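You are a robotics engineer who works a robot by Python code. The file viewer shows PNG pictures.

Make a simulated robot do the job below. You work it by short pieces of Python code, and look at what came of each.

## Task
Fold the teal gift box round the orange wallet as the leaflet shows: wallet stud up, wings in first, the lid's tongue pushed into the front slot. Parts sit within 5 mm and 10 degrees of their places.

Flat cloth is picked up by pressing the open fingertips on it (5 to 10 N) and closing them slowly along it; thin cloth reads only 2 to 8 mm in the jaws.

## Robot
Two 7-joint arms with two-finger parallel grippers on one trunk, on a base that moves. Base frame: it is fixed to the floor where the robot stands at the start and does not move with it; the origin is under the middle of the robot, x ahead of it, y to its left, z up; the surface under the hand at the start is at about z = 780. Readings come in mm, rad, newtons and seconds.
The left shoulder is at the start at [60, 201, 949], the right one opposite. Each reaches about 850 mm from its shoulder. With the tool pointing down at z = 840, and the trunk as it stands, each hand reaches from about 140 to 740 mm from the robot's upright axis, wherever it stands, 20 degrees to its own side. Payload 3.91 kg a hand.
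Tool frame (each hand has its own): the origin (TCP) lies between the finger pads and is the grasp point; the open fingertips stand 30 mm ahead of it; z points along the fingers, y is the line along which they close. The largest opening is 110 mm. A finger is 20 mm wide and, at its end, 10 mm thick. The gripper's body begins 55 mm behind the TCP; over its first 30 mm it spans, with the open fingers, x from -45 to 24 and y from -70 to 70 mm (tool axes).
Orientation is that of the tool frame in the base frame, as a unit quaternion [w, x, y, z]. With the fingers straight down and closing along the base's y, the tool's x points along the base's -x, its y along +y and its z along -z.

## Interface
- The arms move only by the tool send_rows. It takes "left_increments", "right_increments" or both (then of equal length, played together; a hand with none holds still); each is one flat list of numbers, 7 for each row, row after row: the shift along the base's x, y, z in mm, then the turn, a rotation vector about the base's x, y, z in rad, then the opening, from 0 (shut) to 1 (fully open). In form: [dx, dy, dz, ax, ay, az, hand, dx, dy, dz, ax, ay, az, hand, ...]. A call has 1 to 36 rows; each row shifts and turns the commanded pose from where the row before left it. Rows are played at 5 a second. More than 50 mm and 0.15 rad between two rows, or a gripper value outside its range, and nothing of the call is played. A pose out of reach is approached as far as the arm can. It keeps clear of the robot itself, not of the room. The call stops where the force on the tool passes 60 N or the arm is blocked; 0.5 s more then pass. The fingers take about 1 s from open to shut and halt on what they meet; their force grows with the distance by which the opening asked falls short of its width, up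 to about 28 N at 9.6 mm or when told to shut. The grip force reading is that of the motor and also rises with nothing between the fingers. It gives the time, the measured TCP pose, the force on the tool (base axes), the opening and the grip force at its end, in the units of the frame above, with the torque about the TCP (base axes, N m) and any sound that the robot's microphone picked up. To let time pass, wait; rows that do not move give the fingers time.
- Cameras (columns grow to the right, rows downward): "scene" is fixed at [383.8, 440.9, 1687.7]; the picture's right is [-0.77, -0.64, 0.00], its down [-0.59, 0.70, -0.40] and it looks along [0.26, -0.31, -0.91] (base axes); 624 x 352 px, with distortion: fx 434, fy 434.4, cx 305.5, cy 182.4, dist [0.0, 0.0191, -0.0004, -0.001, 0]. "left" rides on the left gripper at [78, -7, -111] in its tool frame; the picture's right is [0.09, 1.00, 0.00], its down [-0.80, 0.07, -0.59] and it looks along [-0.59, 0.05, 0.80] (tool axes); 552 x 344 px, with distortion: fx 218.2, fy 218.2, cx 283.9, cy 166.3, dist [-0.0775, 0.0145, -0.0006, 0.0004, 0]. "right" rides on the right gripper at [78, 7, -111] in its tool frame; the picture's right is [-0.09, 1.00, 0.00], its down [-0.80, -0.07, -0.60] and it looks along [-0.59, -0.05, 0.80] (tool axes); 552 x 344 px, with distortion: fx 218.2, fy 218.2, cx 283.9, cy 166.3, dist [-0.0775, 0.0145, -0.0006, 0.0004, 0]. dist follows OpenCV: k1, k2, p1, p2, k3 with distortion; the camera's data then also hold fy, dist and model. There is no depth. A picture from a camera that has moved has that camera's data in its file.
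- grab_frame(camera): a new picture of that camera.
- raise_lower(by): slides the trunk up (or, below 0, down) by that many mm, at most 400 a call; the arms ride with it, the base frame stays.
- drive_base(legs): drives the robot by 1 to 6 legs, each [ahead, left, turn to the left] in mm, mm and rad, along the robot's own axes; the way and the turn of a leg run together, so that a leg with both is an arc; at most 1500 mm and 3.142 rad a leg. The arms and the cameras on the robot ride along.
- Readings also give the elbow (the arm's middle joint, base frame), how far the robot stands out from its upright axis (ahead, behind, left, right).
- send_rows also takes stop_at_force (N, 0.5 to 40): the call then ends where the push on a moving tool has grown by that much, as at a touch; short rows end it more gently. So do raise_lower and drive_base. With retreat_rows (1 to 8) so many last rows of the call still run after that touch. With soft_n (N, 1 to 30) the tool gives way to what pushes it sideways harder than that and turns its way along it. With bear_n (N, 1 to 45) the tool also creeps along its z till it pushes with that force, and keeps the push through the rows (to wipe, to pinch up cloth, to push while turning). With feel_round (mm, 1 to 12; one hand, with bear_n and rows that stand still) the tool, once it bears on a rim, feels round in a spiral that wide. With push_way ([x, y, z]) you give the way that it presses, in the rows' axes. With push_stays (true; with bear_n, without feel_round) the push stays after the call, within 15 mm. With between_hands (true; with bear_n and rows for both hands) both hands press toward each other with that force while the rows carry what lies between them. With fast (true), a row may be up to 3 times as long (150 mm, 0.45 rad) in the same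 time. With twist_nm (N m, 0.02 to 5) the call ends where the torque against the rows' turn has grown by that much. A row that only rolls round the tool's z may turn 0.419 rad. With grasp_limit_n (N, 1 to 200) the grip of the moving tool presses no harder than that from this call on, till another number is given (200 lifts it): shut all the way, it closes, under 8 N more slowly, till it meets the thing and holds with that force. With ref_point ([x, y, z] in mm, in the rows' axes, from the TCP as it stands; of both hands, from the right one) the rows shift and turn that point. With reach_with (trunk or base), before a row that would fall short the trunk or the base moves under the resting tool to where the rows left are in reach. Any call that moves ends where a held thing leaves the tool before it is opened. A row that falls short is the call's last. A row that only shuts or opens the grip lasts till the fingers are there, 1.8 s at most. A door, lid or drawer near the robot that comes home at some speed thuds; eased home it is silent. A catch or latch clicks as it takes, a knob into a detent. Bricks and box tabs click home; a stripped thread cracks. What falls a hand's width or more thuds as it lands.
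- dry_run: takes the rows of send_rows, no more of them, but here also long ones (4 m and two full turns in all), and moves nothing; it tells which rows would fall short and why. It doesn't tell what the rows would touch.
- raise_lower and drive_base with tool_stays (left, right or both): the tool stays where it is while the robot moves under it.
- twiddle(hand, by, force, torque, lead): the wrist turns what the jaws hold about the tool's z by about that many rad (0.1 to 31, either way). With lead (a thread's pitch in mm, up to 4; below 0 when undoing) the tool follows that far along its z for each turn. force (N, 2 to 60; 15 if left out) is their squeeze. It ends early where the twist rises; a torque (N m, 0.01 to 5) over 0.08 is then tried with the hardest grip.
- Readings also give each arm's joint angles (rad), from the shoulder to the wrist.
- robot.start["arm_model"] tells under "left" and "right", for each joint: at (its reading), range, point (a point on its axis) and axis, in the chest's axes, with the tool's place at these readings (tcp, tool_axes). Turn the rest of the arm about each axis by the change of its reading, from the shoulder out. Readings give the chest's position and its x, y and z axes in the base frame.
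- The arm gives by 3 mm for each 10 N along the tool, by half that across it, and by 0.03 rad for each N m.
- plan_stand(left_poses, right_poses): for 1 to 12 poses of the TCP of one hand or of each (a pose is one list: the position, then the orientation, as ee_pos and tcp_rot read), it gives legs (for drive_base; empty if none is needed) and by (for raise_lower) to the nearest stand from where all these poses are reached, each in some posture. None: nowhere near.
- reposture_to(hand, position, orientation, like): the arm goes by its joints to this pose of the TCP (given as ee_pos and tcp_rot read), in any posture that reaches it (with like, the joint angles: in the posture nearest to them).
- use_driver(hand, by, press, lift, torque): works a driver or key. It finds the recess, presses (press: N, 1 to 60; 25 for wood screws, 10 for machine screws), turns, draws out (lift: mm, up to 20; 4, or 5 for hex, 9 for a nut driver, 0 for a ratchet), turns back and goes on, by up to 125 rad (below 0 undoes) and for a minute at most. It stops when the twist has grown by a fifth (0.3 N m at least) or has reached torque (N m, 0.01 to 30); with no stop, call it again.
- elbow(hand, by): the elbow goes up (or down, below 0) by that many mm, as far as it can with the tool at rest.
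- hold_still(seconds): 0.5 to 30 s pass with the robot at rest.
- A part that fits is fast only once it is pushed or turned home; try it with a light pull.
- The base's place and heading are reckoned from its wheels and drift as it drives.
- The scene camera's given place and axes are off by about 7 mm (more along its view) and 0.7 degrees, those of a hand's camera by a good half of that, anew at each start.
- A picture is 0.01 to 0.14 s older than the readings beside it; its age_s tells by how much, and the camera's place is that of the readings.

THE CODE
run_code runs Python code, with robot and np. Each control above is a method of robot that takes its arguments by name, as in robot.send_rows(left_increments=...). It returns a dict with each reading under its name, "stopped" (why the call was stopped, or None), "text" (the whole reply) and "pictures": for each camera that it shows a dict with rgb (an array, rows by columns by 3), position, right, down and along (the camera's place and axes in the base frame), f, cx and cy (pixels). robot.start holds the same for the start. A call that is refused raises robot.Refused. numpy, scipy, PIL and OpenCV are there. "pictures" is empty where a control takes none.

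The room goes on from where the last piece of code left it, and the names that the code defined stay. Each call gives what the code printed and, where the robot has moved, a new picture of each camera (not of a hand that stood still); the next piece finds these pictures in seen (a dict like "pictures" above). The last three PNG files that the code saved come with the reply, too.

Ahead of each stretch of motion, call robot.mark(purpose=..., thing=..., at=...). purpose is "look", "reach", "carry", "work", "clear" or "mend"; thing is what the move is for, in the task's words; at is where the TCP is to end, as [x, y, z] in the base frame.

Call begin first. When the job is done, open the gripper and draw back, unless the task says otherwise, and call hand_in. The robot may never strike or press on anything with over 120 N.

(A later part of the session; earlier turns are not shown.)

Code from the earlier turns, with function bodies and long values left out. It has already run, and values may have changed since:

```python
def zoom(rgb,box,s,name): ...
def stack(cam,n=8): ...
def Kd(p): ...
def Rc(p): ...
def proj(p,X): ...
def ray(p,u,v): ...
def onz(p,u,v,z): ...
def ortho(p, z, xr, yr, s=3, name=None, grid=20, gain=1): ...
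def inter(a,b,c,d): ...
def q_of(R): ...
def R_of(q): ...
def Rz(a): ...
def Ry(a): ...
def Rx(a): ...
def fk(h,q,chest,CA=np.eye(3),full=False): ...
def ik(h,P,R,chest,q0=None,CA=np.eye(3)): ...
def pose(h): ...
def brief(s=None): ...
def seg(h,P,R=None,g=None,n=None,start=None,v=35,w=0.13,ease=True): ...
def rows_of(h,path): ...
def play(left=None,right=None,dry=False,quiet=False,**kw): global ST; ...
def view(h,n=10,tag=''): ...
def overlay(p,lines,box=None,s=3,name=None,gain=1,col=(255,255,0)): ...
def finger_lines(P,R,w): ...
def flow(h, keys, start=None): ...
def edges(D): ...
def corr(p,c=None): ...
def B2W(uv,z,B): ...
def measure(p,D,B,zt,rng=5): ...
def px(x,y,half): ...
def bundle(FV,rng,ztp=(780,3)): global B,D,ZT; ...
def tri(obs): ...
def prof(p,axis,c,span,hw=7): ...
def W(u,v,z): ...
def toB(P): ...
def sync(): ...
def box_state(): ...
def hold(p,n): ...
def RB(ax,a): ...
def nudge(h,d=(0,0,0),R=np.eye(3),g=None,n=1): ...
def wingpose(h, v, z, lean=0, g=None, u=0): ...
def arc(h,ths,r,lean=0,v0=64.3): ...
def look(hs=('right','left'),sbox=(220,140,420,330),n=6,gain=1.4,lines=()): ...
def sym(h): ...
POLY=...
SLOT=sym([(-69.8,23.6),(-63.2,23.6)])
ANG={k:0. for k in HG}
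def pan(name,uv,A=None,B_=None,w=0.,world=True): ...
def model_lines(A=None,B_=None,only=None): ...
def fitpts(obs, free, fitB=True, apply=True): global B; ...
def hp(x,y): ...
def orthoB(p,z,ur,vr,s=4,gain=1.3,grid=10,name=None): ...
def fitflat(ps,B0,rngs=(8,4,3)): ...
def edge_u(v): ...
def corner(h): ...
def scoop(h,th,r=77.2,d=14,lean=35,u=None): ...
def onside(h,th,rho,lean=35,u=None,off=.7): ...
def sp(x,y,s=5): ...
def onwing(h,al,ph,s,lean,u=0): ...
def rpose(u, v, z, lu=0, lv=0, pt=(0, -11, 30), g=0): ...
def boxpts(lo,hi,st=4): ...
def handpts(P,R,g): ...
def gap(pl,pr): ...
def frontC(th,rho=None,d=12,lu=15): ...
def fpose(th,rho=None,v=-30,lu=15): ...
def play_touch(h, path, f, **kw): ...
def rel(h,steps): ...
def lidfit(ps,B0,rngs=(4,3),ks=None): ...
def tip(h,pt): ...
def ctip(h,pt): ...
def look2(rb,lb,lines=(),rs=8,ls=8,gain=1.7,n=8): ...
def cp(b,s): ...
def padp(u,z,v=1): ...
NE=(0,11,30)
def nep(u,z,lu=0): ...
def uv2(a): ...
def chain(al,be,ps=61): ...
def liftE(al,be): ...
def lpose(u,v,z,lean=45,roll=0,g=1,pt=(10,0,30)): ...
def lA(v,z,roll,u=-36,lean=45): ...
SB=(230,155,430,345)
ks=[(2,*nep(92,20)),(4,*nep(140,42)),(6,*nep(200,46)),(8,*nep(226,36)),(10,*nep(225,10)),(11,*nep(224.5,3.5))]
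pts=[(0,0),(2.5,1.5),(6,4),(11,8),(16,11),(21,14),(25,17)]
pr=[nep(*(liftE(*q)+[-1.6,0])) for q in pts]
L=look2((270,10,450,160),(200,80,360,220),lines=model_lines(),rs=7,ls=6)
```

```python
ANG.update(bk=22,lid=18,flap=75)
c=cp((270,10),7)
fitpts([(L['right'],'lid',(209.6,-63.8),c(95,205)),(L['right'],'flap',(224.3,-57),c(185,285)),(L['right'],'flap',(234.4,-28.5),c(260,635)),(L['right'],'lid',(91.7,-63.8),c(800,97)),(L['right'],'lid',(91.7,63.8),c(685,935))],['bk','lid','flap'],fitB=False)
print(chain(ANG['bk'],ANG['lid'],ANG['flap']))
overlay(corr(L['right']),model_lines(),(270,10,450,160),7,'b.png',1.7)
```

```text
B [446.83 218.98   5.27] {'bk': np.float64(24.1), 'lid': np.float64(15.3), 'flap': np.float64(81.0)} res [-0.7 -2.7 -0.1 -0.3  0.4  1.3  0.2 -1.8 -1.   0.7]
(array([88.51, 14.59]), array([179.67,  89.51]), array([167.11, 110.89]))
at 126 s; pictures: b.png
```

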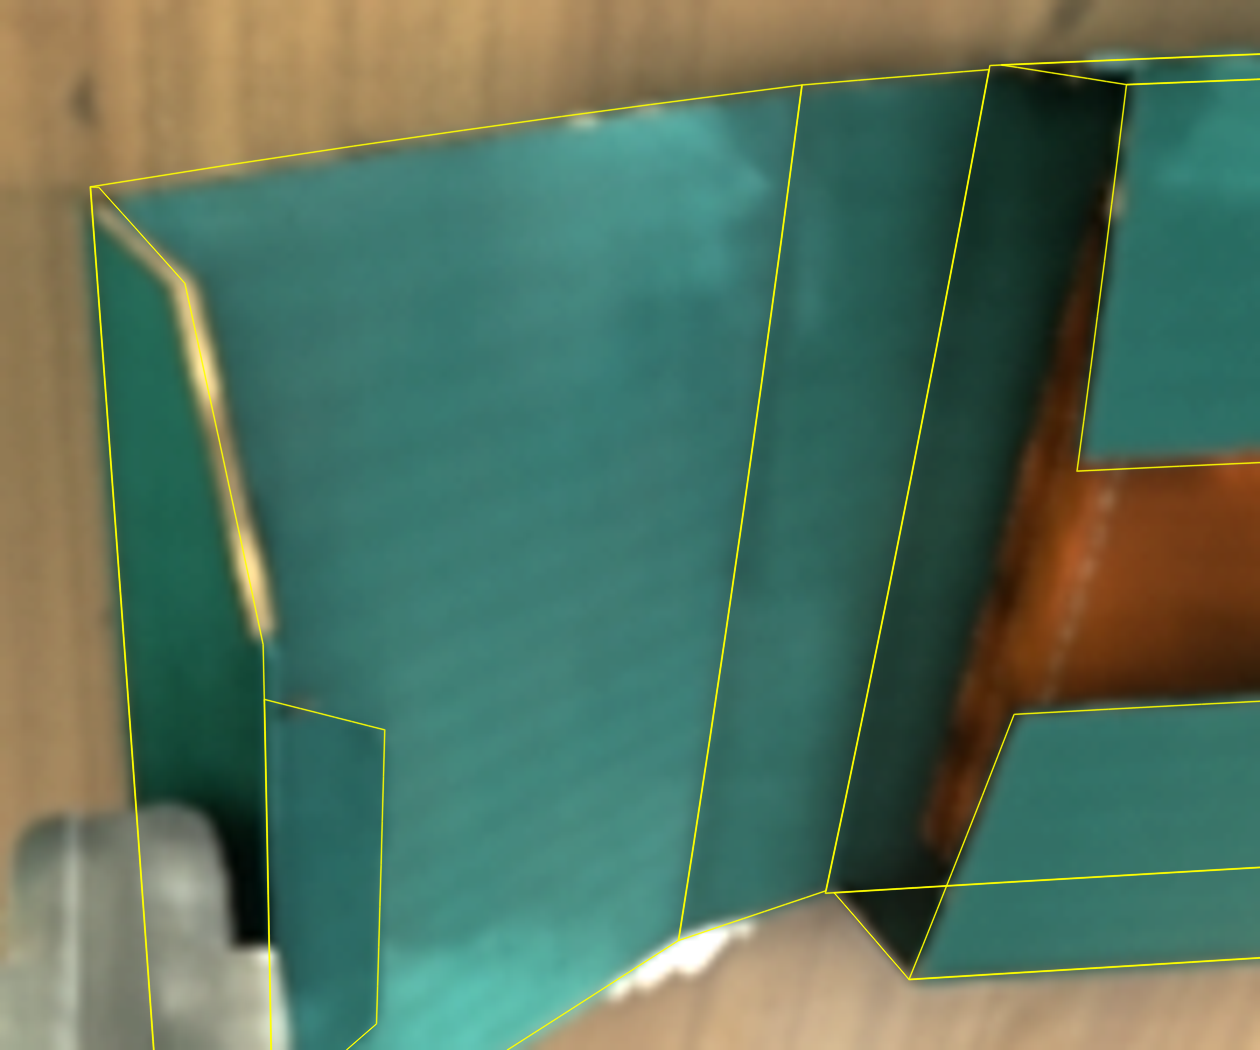

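```python
O=np.array([57.3,.6])
pr=[nep(*(O+r*uv2(a)+[1,-1]),lu) for a,r,lu in [(37,153.3,-4),(30,155,-10),(23,156,-16),(16,156,-20),(11,156,-20)]]
for p in pr: print(toB(p[0]+p[1]@np.array(NE,float)).round(1), handpts(*p)[:,0].max().round())
play(right=pr,dry=True)
```

```text
[181.    1.5  92.8] 721.0
[192.8   1.5  78. ] 750.0
[202.2   1.5  61.5] 787.0
[208.6   1.5  43.5] 811.0
[211.7   1.5  30.3] 814.0
right hand would fall short: row 3, 4 (row 3: the arm is stretched; short by 4.0 mm and 0.017 rad; no clear posture reaches the last pose from here; it does with the base 100.0 mm ahead and 0.0 to the left; it does with the tool turned by [0.052, -0.524, 0.0] rad about the base axes; with reach_with the robot looks for a place from which the rows are in reach)
at 126 s; pictures: scene
```

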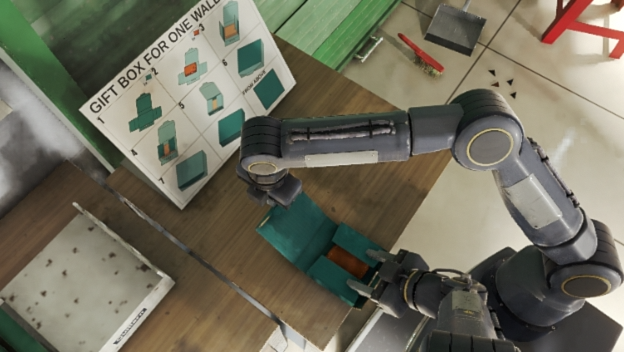

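```python
pr=[nep(*(O+r*uv2(a)+[1,-1]),lu) for a,r,lu in [(37,153.3,-3),(30,155,-7),(23,156,-10),(16,156,-12),(11.5,156,-12)]]
play(right=pr,dry=True)
robot.mark(purpose='reach',thing='lid',at=[float(x) for x in pr[-1][0]])
s=play(right=pr)
L=look(lines=model_lines({**ANG,'bk':12,'lid':8,'flap':63}),sbox=SB)
print(tip('right',NE))
```

```text
every row is in reach
t 127.1 stopped None
left [397.2 214.3 840.9] err [ 0.3  -0.07  0.88] [0.22 0.3  0.16] F [-0.1, 0.2, 1.5] M [0.03, -0.01, 0.0] w 62.5 gf 0.1
right [673.7 239.7 837.4] err [-0.5  -1.75 -0.89] [-0.09  0.03  0.12] F [2.0, 0.9, -0.2] M [0.02, -0.03, -0.01] w 0.0 gf 22.4
  | right joints allow a turn about the tool's z of: [4.189, -1.745]
[210.8   -0.28  30.72]
at 127 s; pictures: scene, right, a.png, b.png, c.png
```

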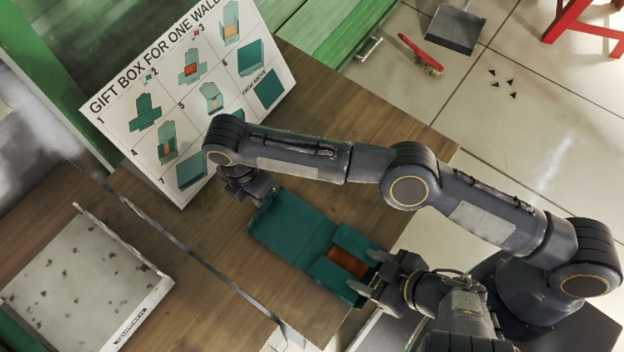

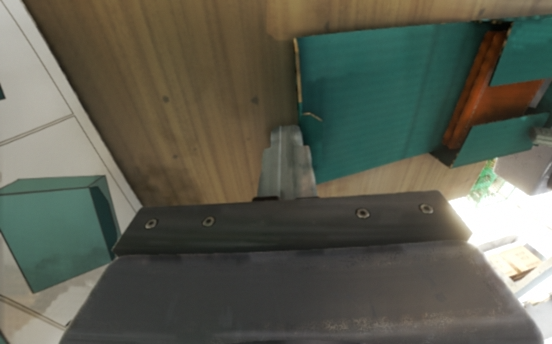

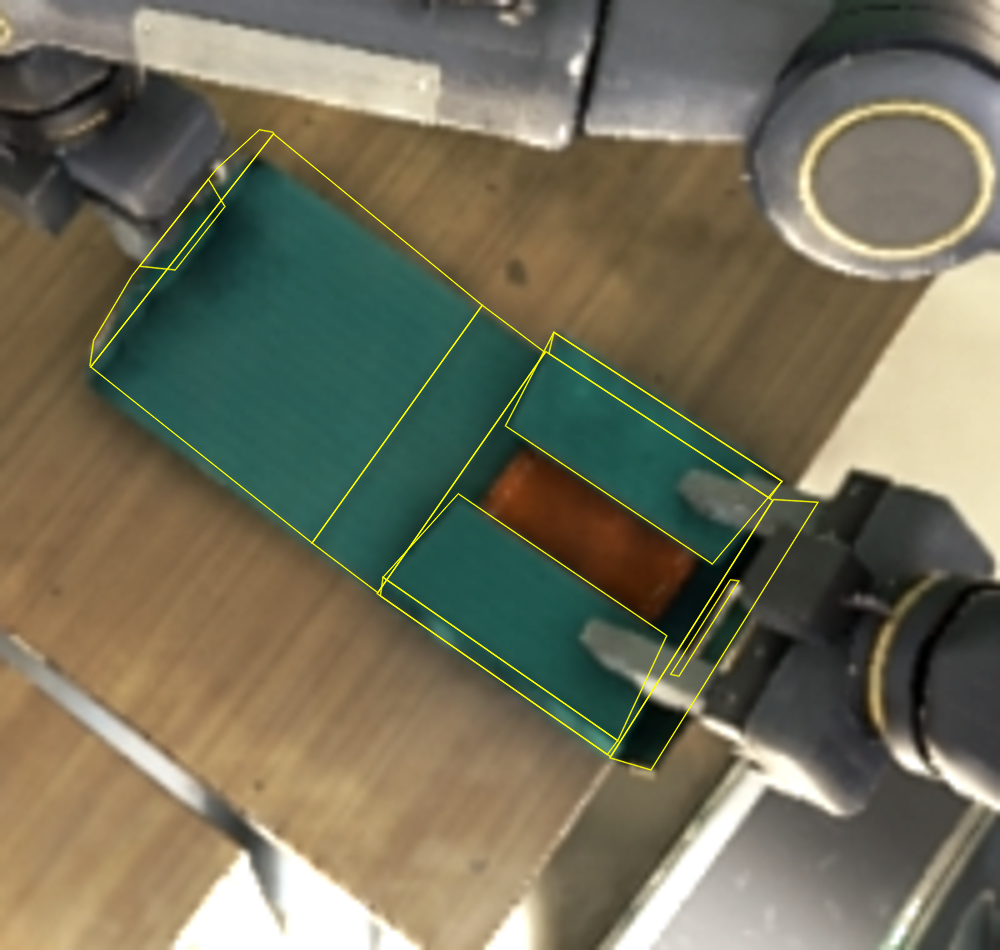

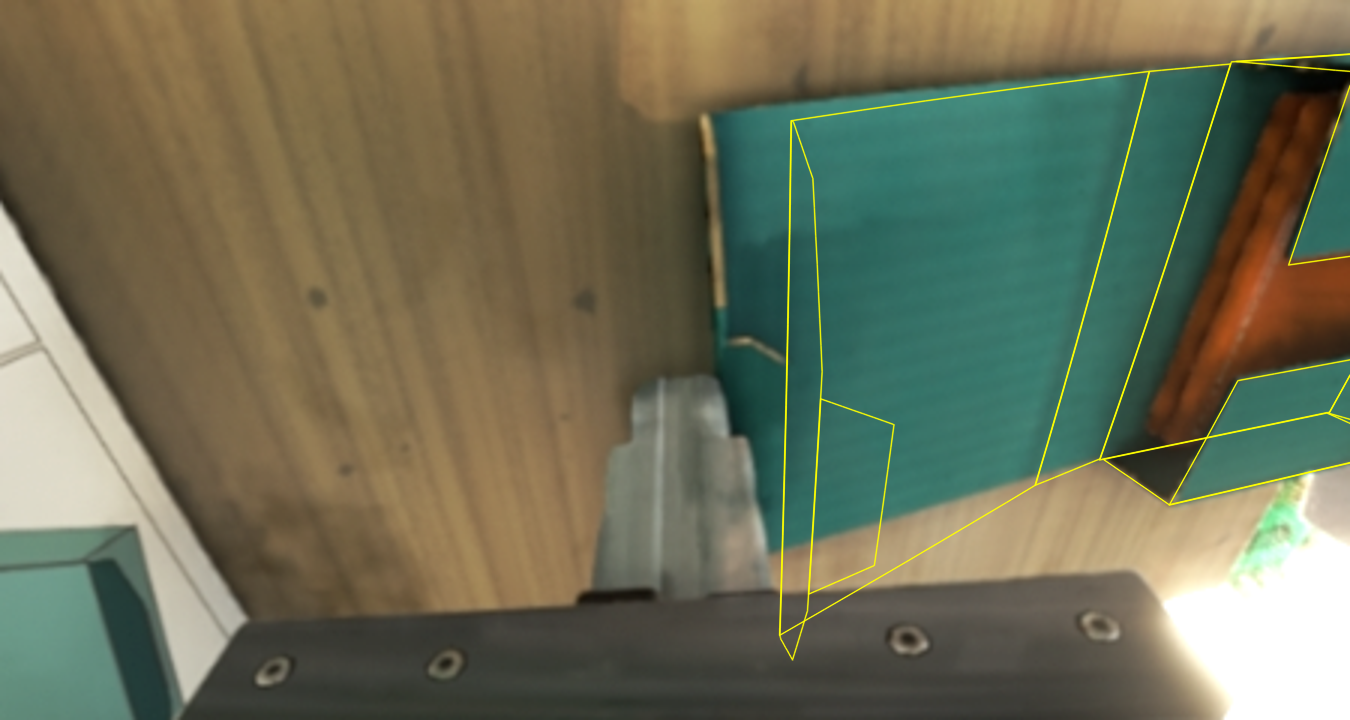

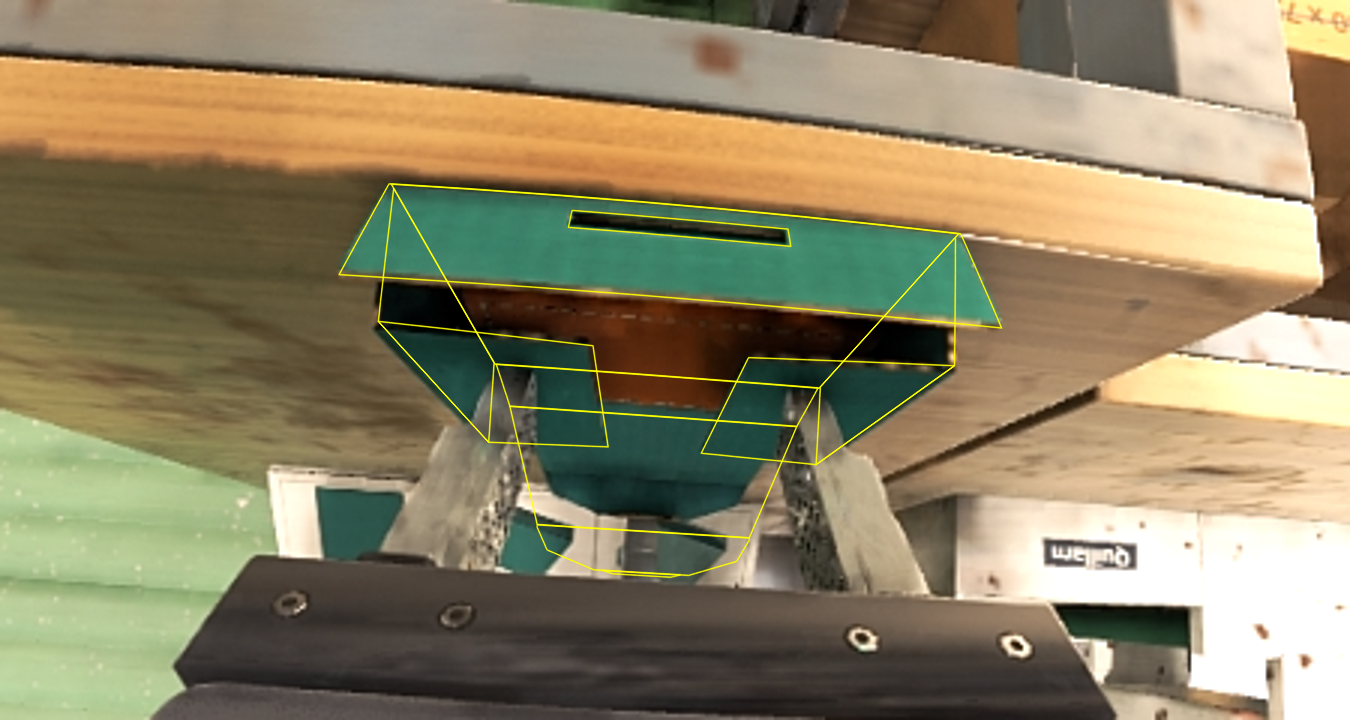

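```python
ANG.update(bk=4,lid=3,flap=80)
fitpts([(L['right'],'lid',(209.6,-63.8),hp(704,114)),(L['right'],'flap',(234.4,-28.5),hp(721,307)),(L['scene'],'lid',(209.6,63.8),sp(90,382)),(L['scene'],'lid',(209.6,-63.8),sp(262,157)),(L['right'],'lid',(91.7,63.8),hp(1032,483))],['bk','lid','flap'],fitB=False)
print(chain(ANG['bk'],ANG['lid'],ANG['flap']))
L=look2((250,20,370,160),(220,110,340,210),lines=model_lines(),rs=7,ls=8)
```

```text
B [446.83 218.98   5.27] {'bk': np.float64(10.2), 'lid': np.float64(-6.7), 'flap': np.float64(77.6)} res [-0.9 -1.7  0.1  1.  -0.9 -0.   0.1 -0.2  0.2  0.1]
(array([90.96,  6.67]), array([208.74,  13.82]), array([212.6 ,  38.32]))
at 127 s; pictures: a.png, b.png, c.png
```

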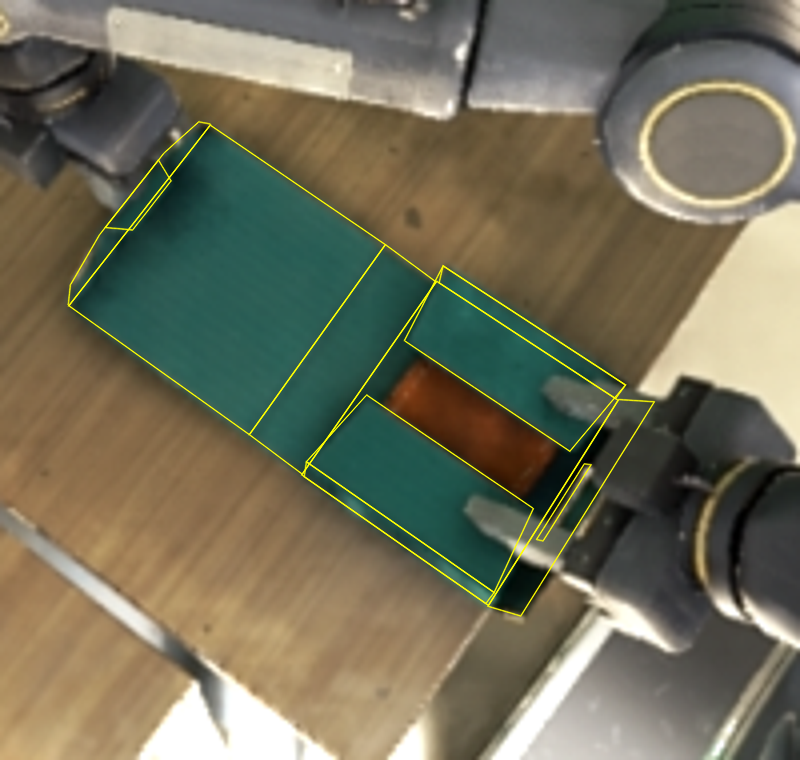

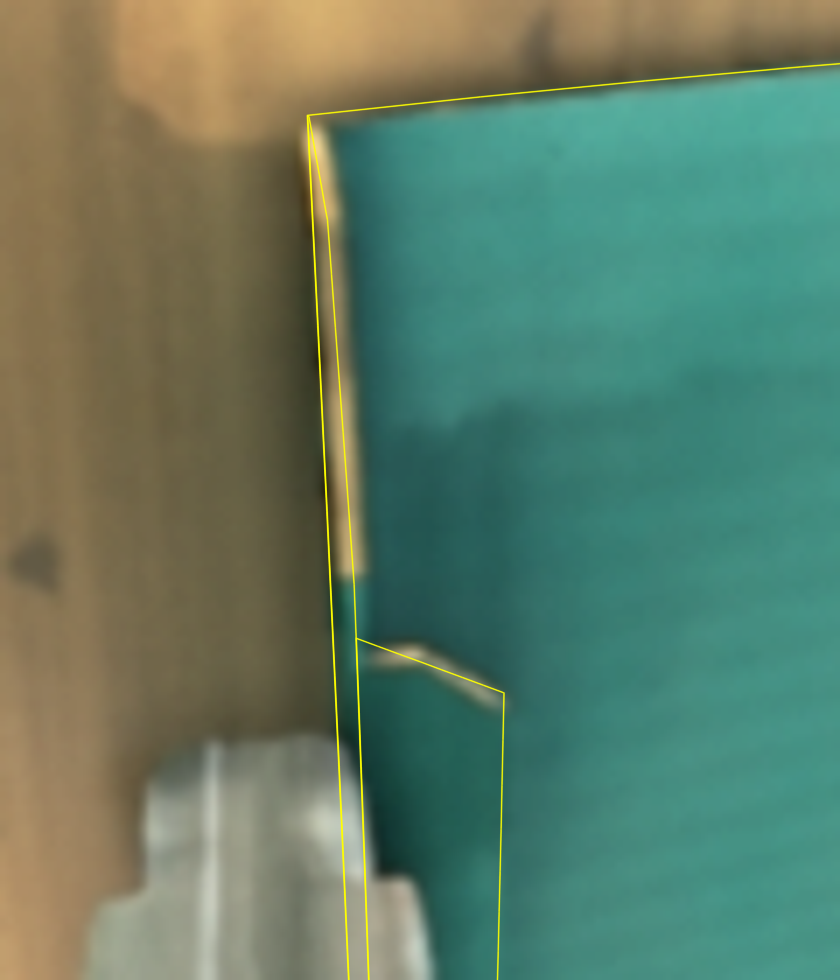

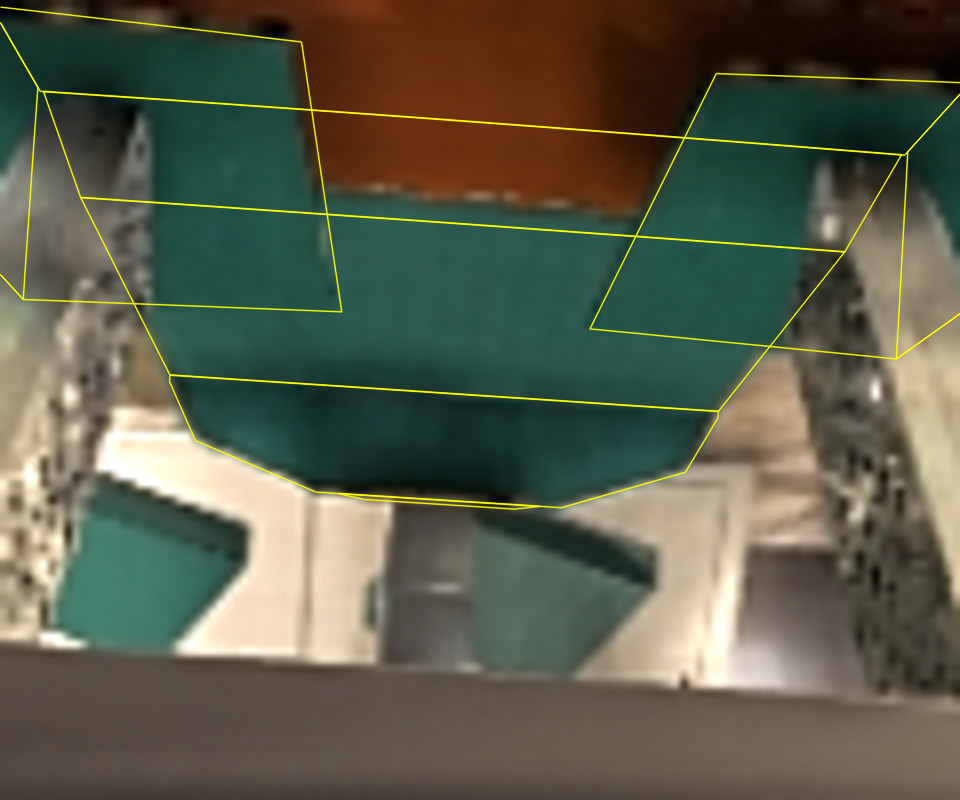

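```python
pr=[nep(219.5,29,-11),nep(219.5,18,-10),nep(218.5,6.5,-10)]
play(right=pr,dry=True)
```

```text
every row is in reach
at 127 s; pictures: scene
```

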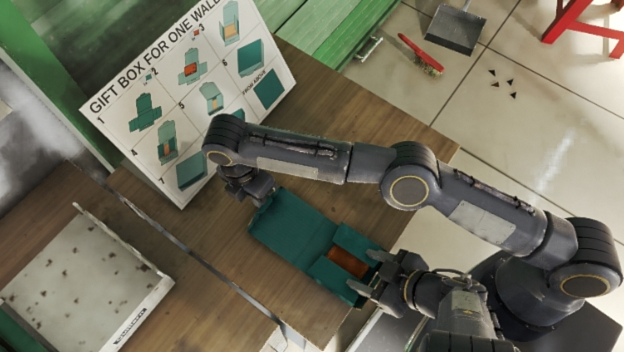

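```python
robot.mark(purpose='reach',thing='lid',at=[float(x) for x in pr[-1][0]])
s=play(right=pr)
L=look2((250,20,450,170),(220,110,340,210),lines=model_lines(),rs=6,ls=8)
print(tip('right',NE))
```

```text
t 128.1 stopped None
left [397.2 214.2 840.9] err [ 0.3  -0.17  0.88] [0.16 0.3  0.01] F [0.1, 0.4, 1.6] M [0.03, -0.03, 0.01] w 62.5 gf 0.1
right [680.3 239.5 813.9] err [-0.25 -2.54 -0.77] [-0.27 -0.02  0.04] F [0.1, 0.4, -0.1] M [-0.03, 0.0, -0.02] w 0.0 gf 21.5
  | right joints allow a turn about the tool's z of: [4.189, -1.92]
[218.32  -1.15   6.63]
at 128 s; pictures: scene, right, a.png, b.png, c.png
```

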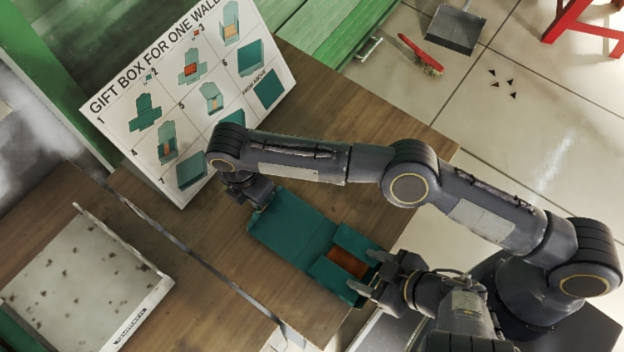

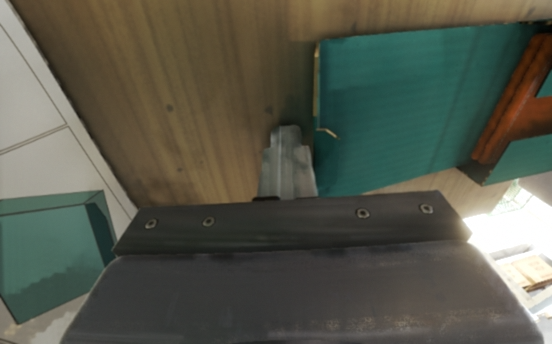

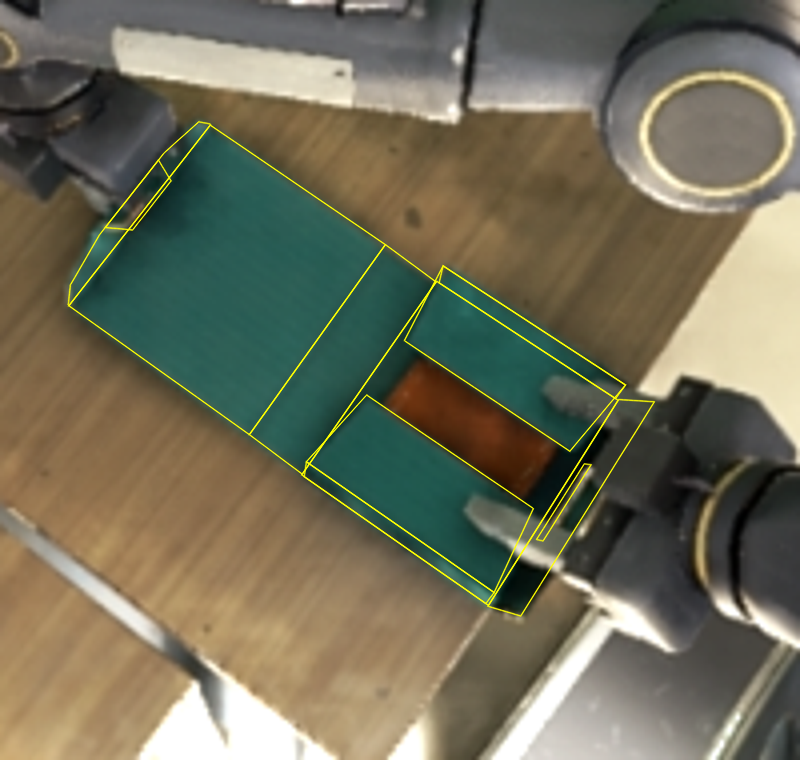

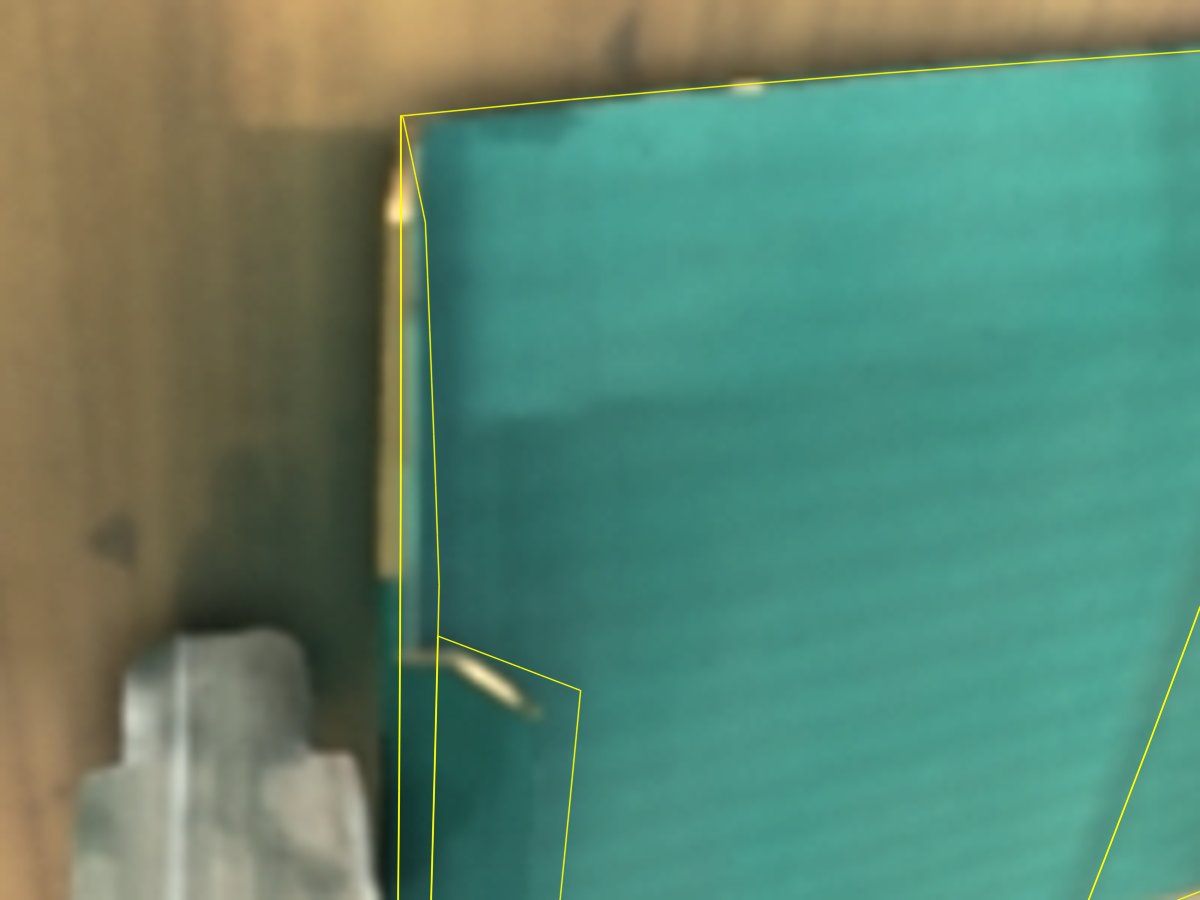

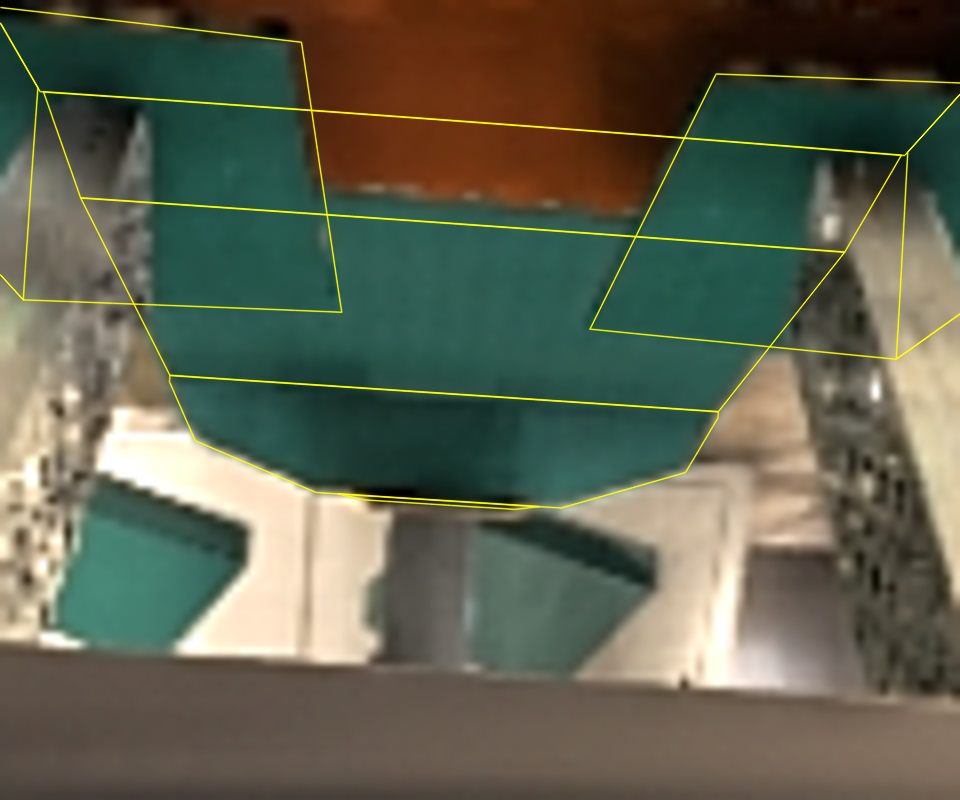

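```python
def Hpose(al,be,d,lu,intf=.6):
    J,H,K=chain(al,be); T=H+(.65-intf)*uv2(lu)-d*uv2(90+lu); return nep(*T,lu)
pr=[nep(212,6.8,-10)]+[Hpose(*q) for q in [(12,-4,11,-10,0),(15,0,11,-10,.3),(19,5,11,-11,.5),(24,10,11,-12,.5),(29,15,12,-13,.3),(35,19,14,-14,0),(41,23,16,-15,0),(47,27,18,-16,0),(53,31,20,-17,0)]]
for p in pr: print(toB(p[0]+p[1]@np.array(NE,float)).round(1))
play(right=pr,dry=True)
robot.mark(purpose='work',thing='lid',at=[float(x) for x in pr[-1][0]])
s=play(right=pr)
ANG.update(bk=53,lid=31,flap=61)
L=look(lines=model_lines(),sbox=SB)
print(tip('right',NE))
```

```text
[212.3   1.5   7.7]
[206.6   1.5  14.1]
[203.    1.5  30. ]
[195.8   1.5  49.8]
[184.5   1.5  70.6]
[170.    1.5  88.3]
[152.2   1.5 102.8]
[131.6   1.5 114.4]
[109.1   1.5 122.5]
[ 85.3   1.5 126.9]
every row is in reach
t 130.7 stopped None
left [397.2 214.1 840.8] err [ 0.3  -0.27  0.78] [0.15 0.4  0.01] F [-0.3, 0.2, 1.1] M [-0.02, -0.01, 0.01] w 62.5 gf 0.0
right [550.9 226.6 932.1] err [ 0.06 -3.48  0.14] [0.07 0.18 0.21] F [1.0, 0.5, -0.9] M [-0.02, -0.03, -0.03] w 0.0 gf 22.0
  | right joints allow a turn about the tool's z of: [4.363, -2.269]
[ 84.96  -2.   127.05]
at 131 s; pictures: scene, right, a.png, b.png, c.png
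```

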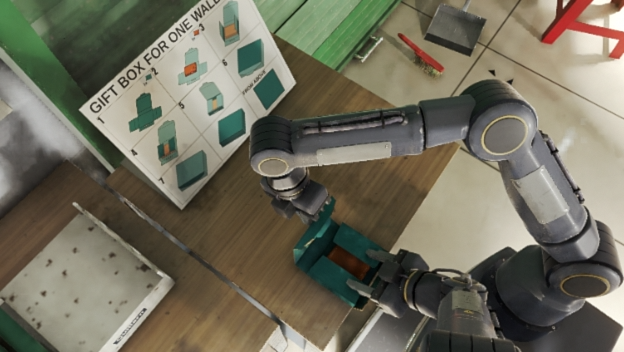

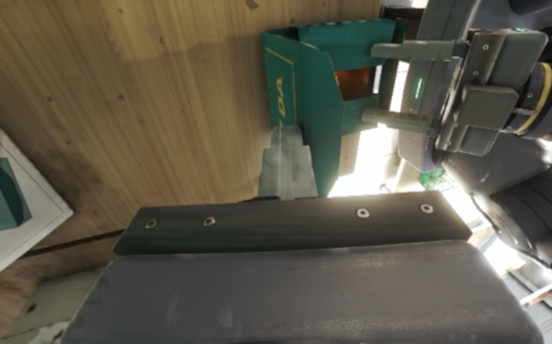

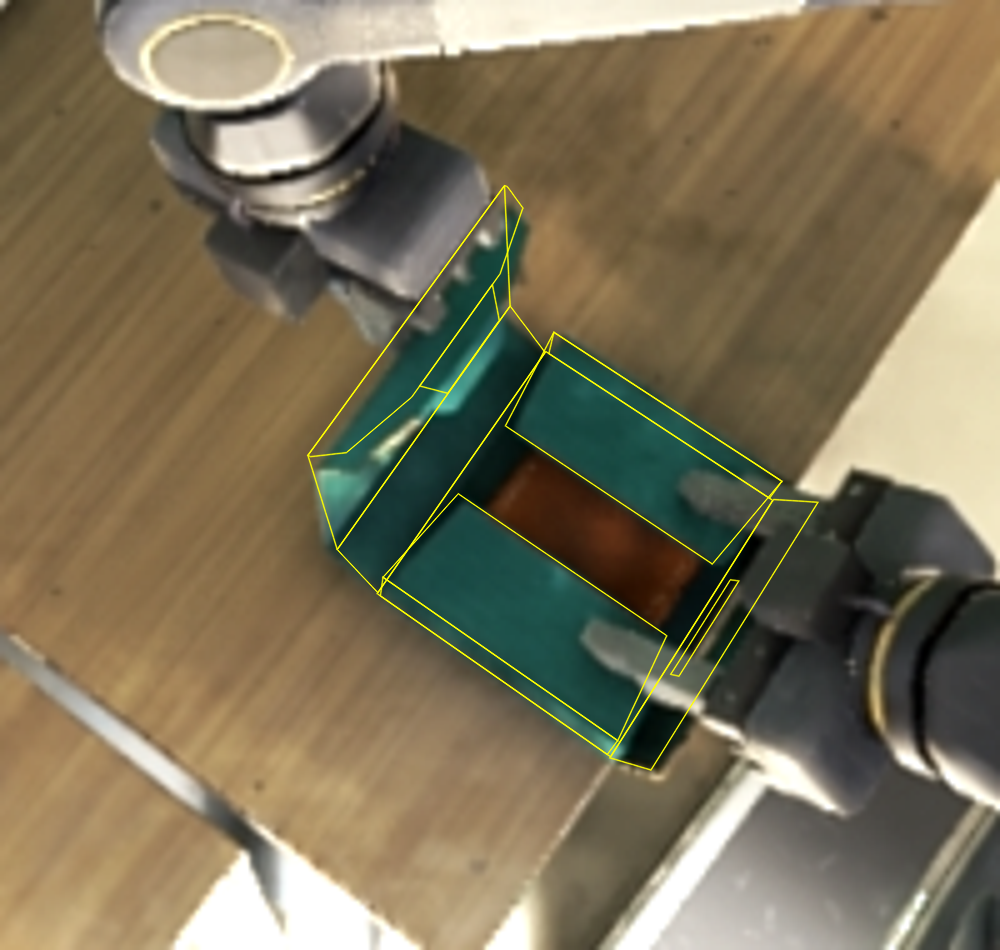

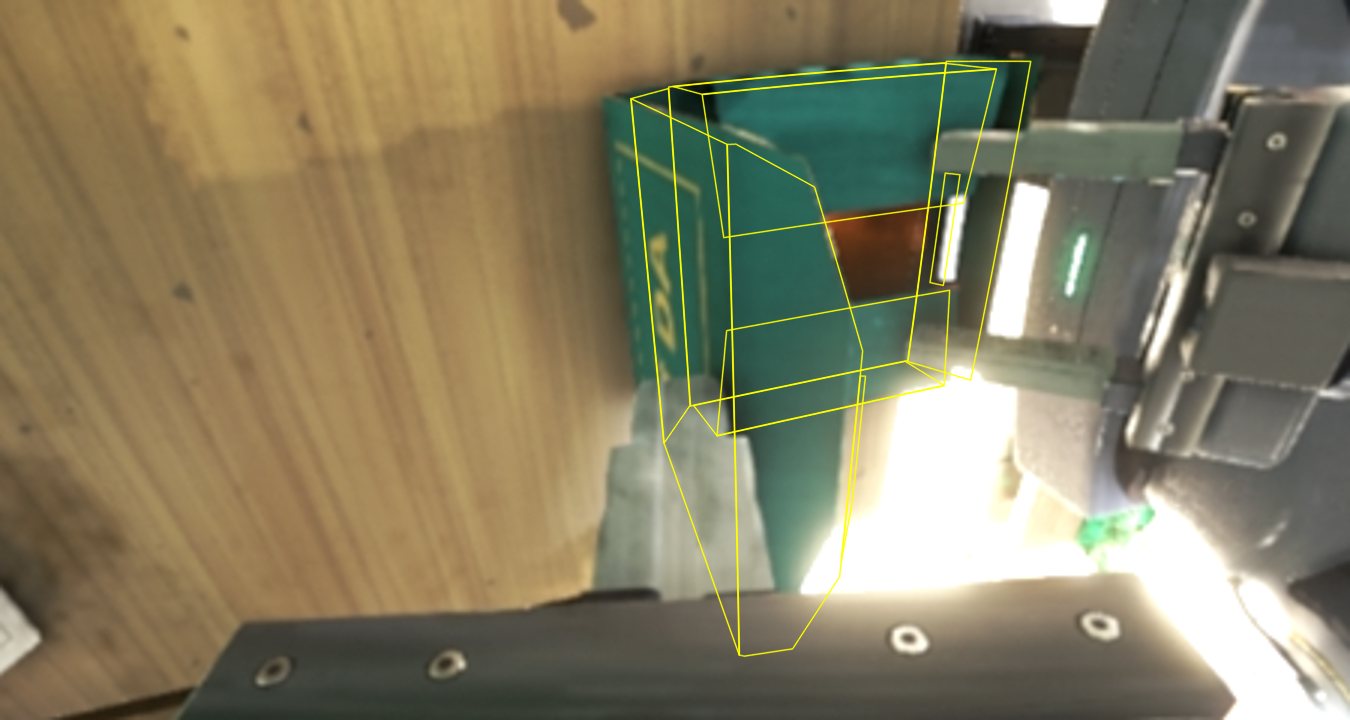

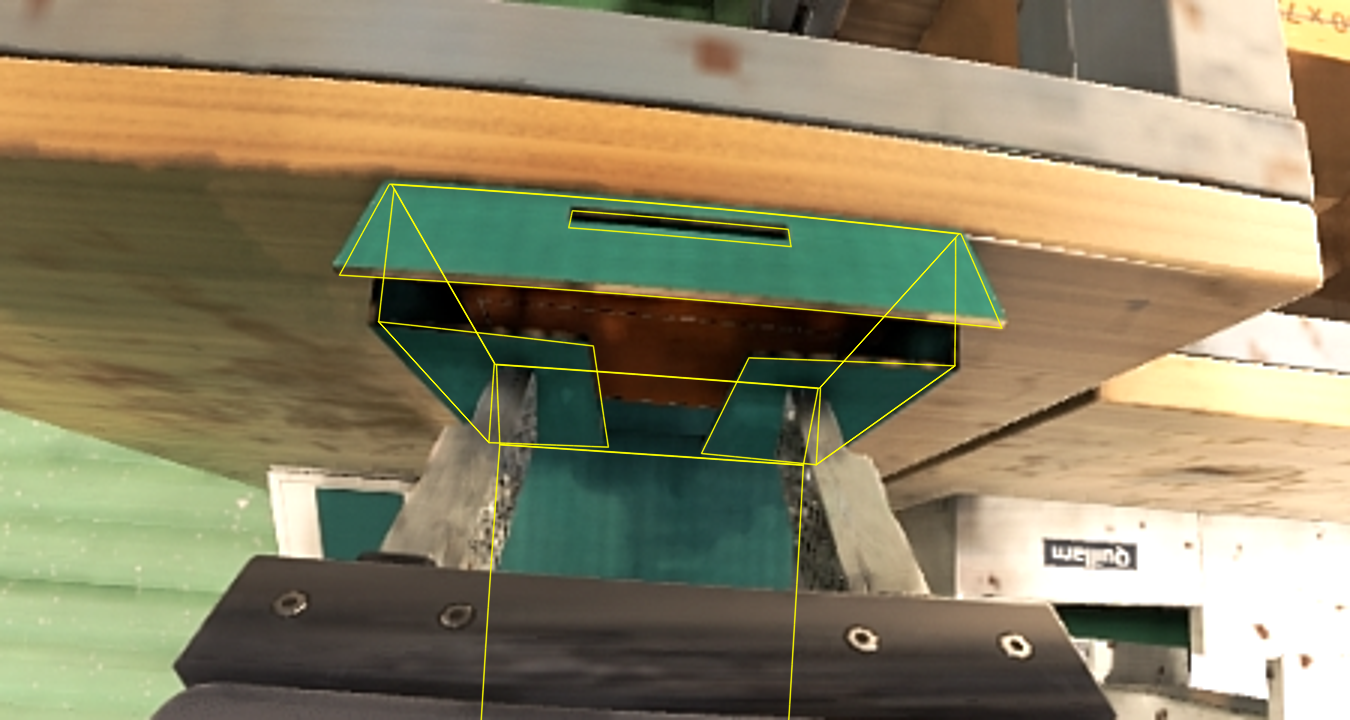

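```python
print(POLY['fr'],SLOT)
ANG.update(bk=30,lid=58)
fitpts([(L['left'],'fr',(-90.7,-64.3),hp(334,266)),(L['left'],'fr',(-90.7,64.3),hp(1007,325)),(L['left'],'fr',(-57.5,-64.3),hp(385,181)),(L['left'],'fr',(-57.5,64.3),hp(964,232)),
 (L['right'],'lid',(91.7,-63.8),hp(606,98)),(L['right'],'lid',(209.6,-63.8),hp(725,128)),(L['right'],'flap',(224.3,-57),hp(803,158)),(L['scene'],'lid',(209.6,63.8),sp(320,473)),(L['right'],'fr',(-90.7,-64.3),hp(1043,57))],['bk','lid','flap'],fitB=True)
print(chain(ANG['bk'],ANG['lid'],ANG['flap']),tip('right',NE))
L=look2((240,0,420,210),(150,40,410,170),lines=model_lines(),rs=5,ls=5)
```

```text
[(-90.7, 64.8), (-57.5, 64.8), (-57.5, -64.8), (-90.7, -64.8)] [(-69.8, 23.6), (-63.2, 23.6), (-63.2, -23.6), (-69.8, -23.6)]
B [444.14 218.17   4.94] {'bk': np.float64(28.2), 'lid': np.float64(60.9), 'flap': np.float64(88.1)} res [-0.   0.2 -0.6 -0.8  0.1 -2.  -0.5 -1.4 -1.  -1.   0.8  0.1 -0.3  0.9 -0.5 -1.5 -2.   1.5]
(array([87.43, 16.78]), array([ 89.18, 134.77]), array([ 64.41, 135.96])) [ 87.73  -0.93 127.05]
at 131 s; pictures: a.png, b.png, c.png
```

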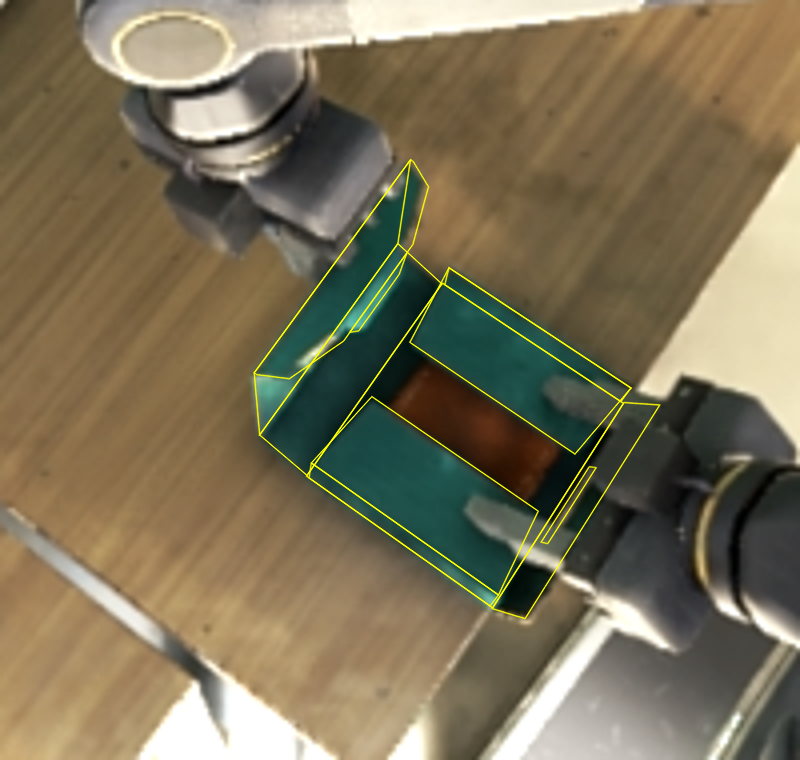

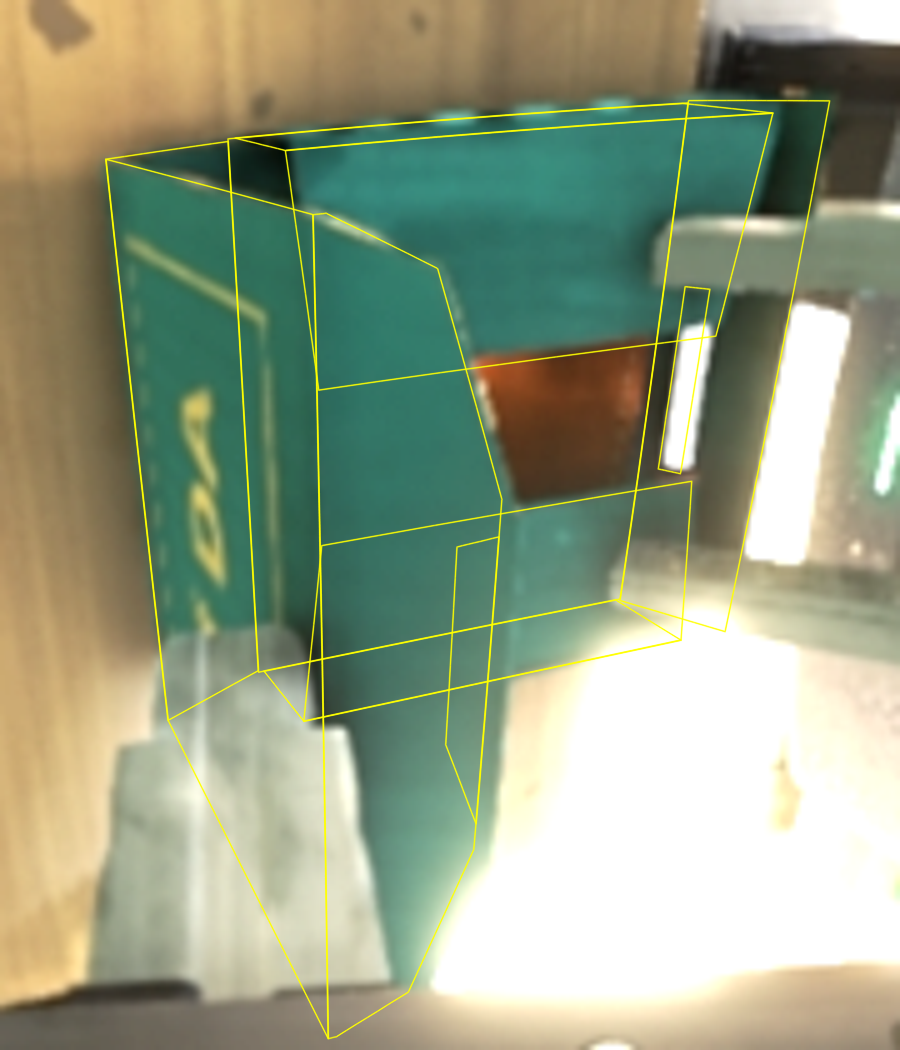

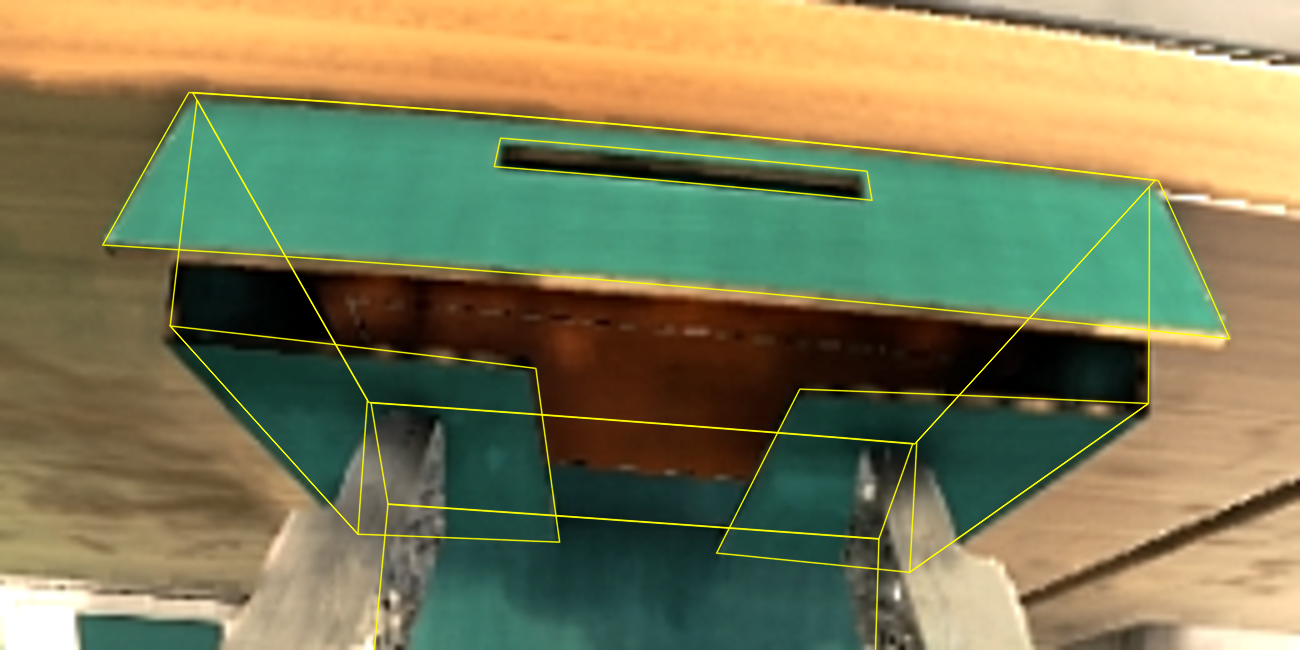

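```python
cl=cp((150,40),5); cr=cp((240,0),5)
ANG.update(flap=62)
fitpts([(L['left'],'fr',(-66.5,-23.6),cl(498,156)),(L['left'],'fr',(-66.5,23.6),cl(868,188)),(L['left'],'fr',(-90.7,-64.8),cl(103,249)),(L['left'],'fr',(-90.7,64.8),cl(1228,343)),(L['left'],'gr',(-50.2,-141.7),cl(535,374)),(L['left'],'gl',(-50.2,141.7),cl(800,393)),
 (L['right'],'lid',(91.7,-63.8),cr(107,160)),(L['right'],'lid',(209.6,-63.8),cr(313,213)),(L['right'],'flap',(224.3,-57),cr(440,268)),(L['right'],'flap',(234.4,-28.5),cr(517,540)),(L['right'],'fr',(-66.5,23.6),cr(678,471))],['bk','lid','flap','fr'],fitB=True)
print(chain(ANG['bk'],ANG['lid'],ANG['flap']),tip('right',NE))
L=look2((240,0,420,210),(150,40,410,170),lines=model_lines(),rs=5,ls=5)
```

```text
B [444.22 218.     4.73] {'bk': np.float64(27.6), 'lid': np.float64(61.5), 'flap': np.float64(52.8), 'fr': np.float64(63.9)} res [-0.1 -0.7  0.2 -0.2  0.2 -0.2 -0.3  0.   0.1 -1.2 -0.2 -0.8 -0.5 -0.8 -0.6 -0.8  0.6  1.8  0.1 -0.3 -2.   0. ]
(array([87.62, 16.43]), array([ 89.48, 134.41]), array([ 69.95, 149.7 ])) [ 87.66  -0.45 127.05]
at 131 s; pictures: a.png, b.png, c.png
```

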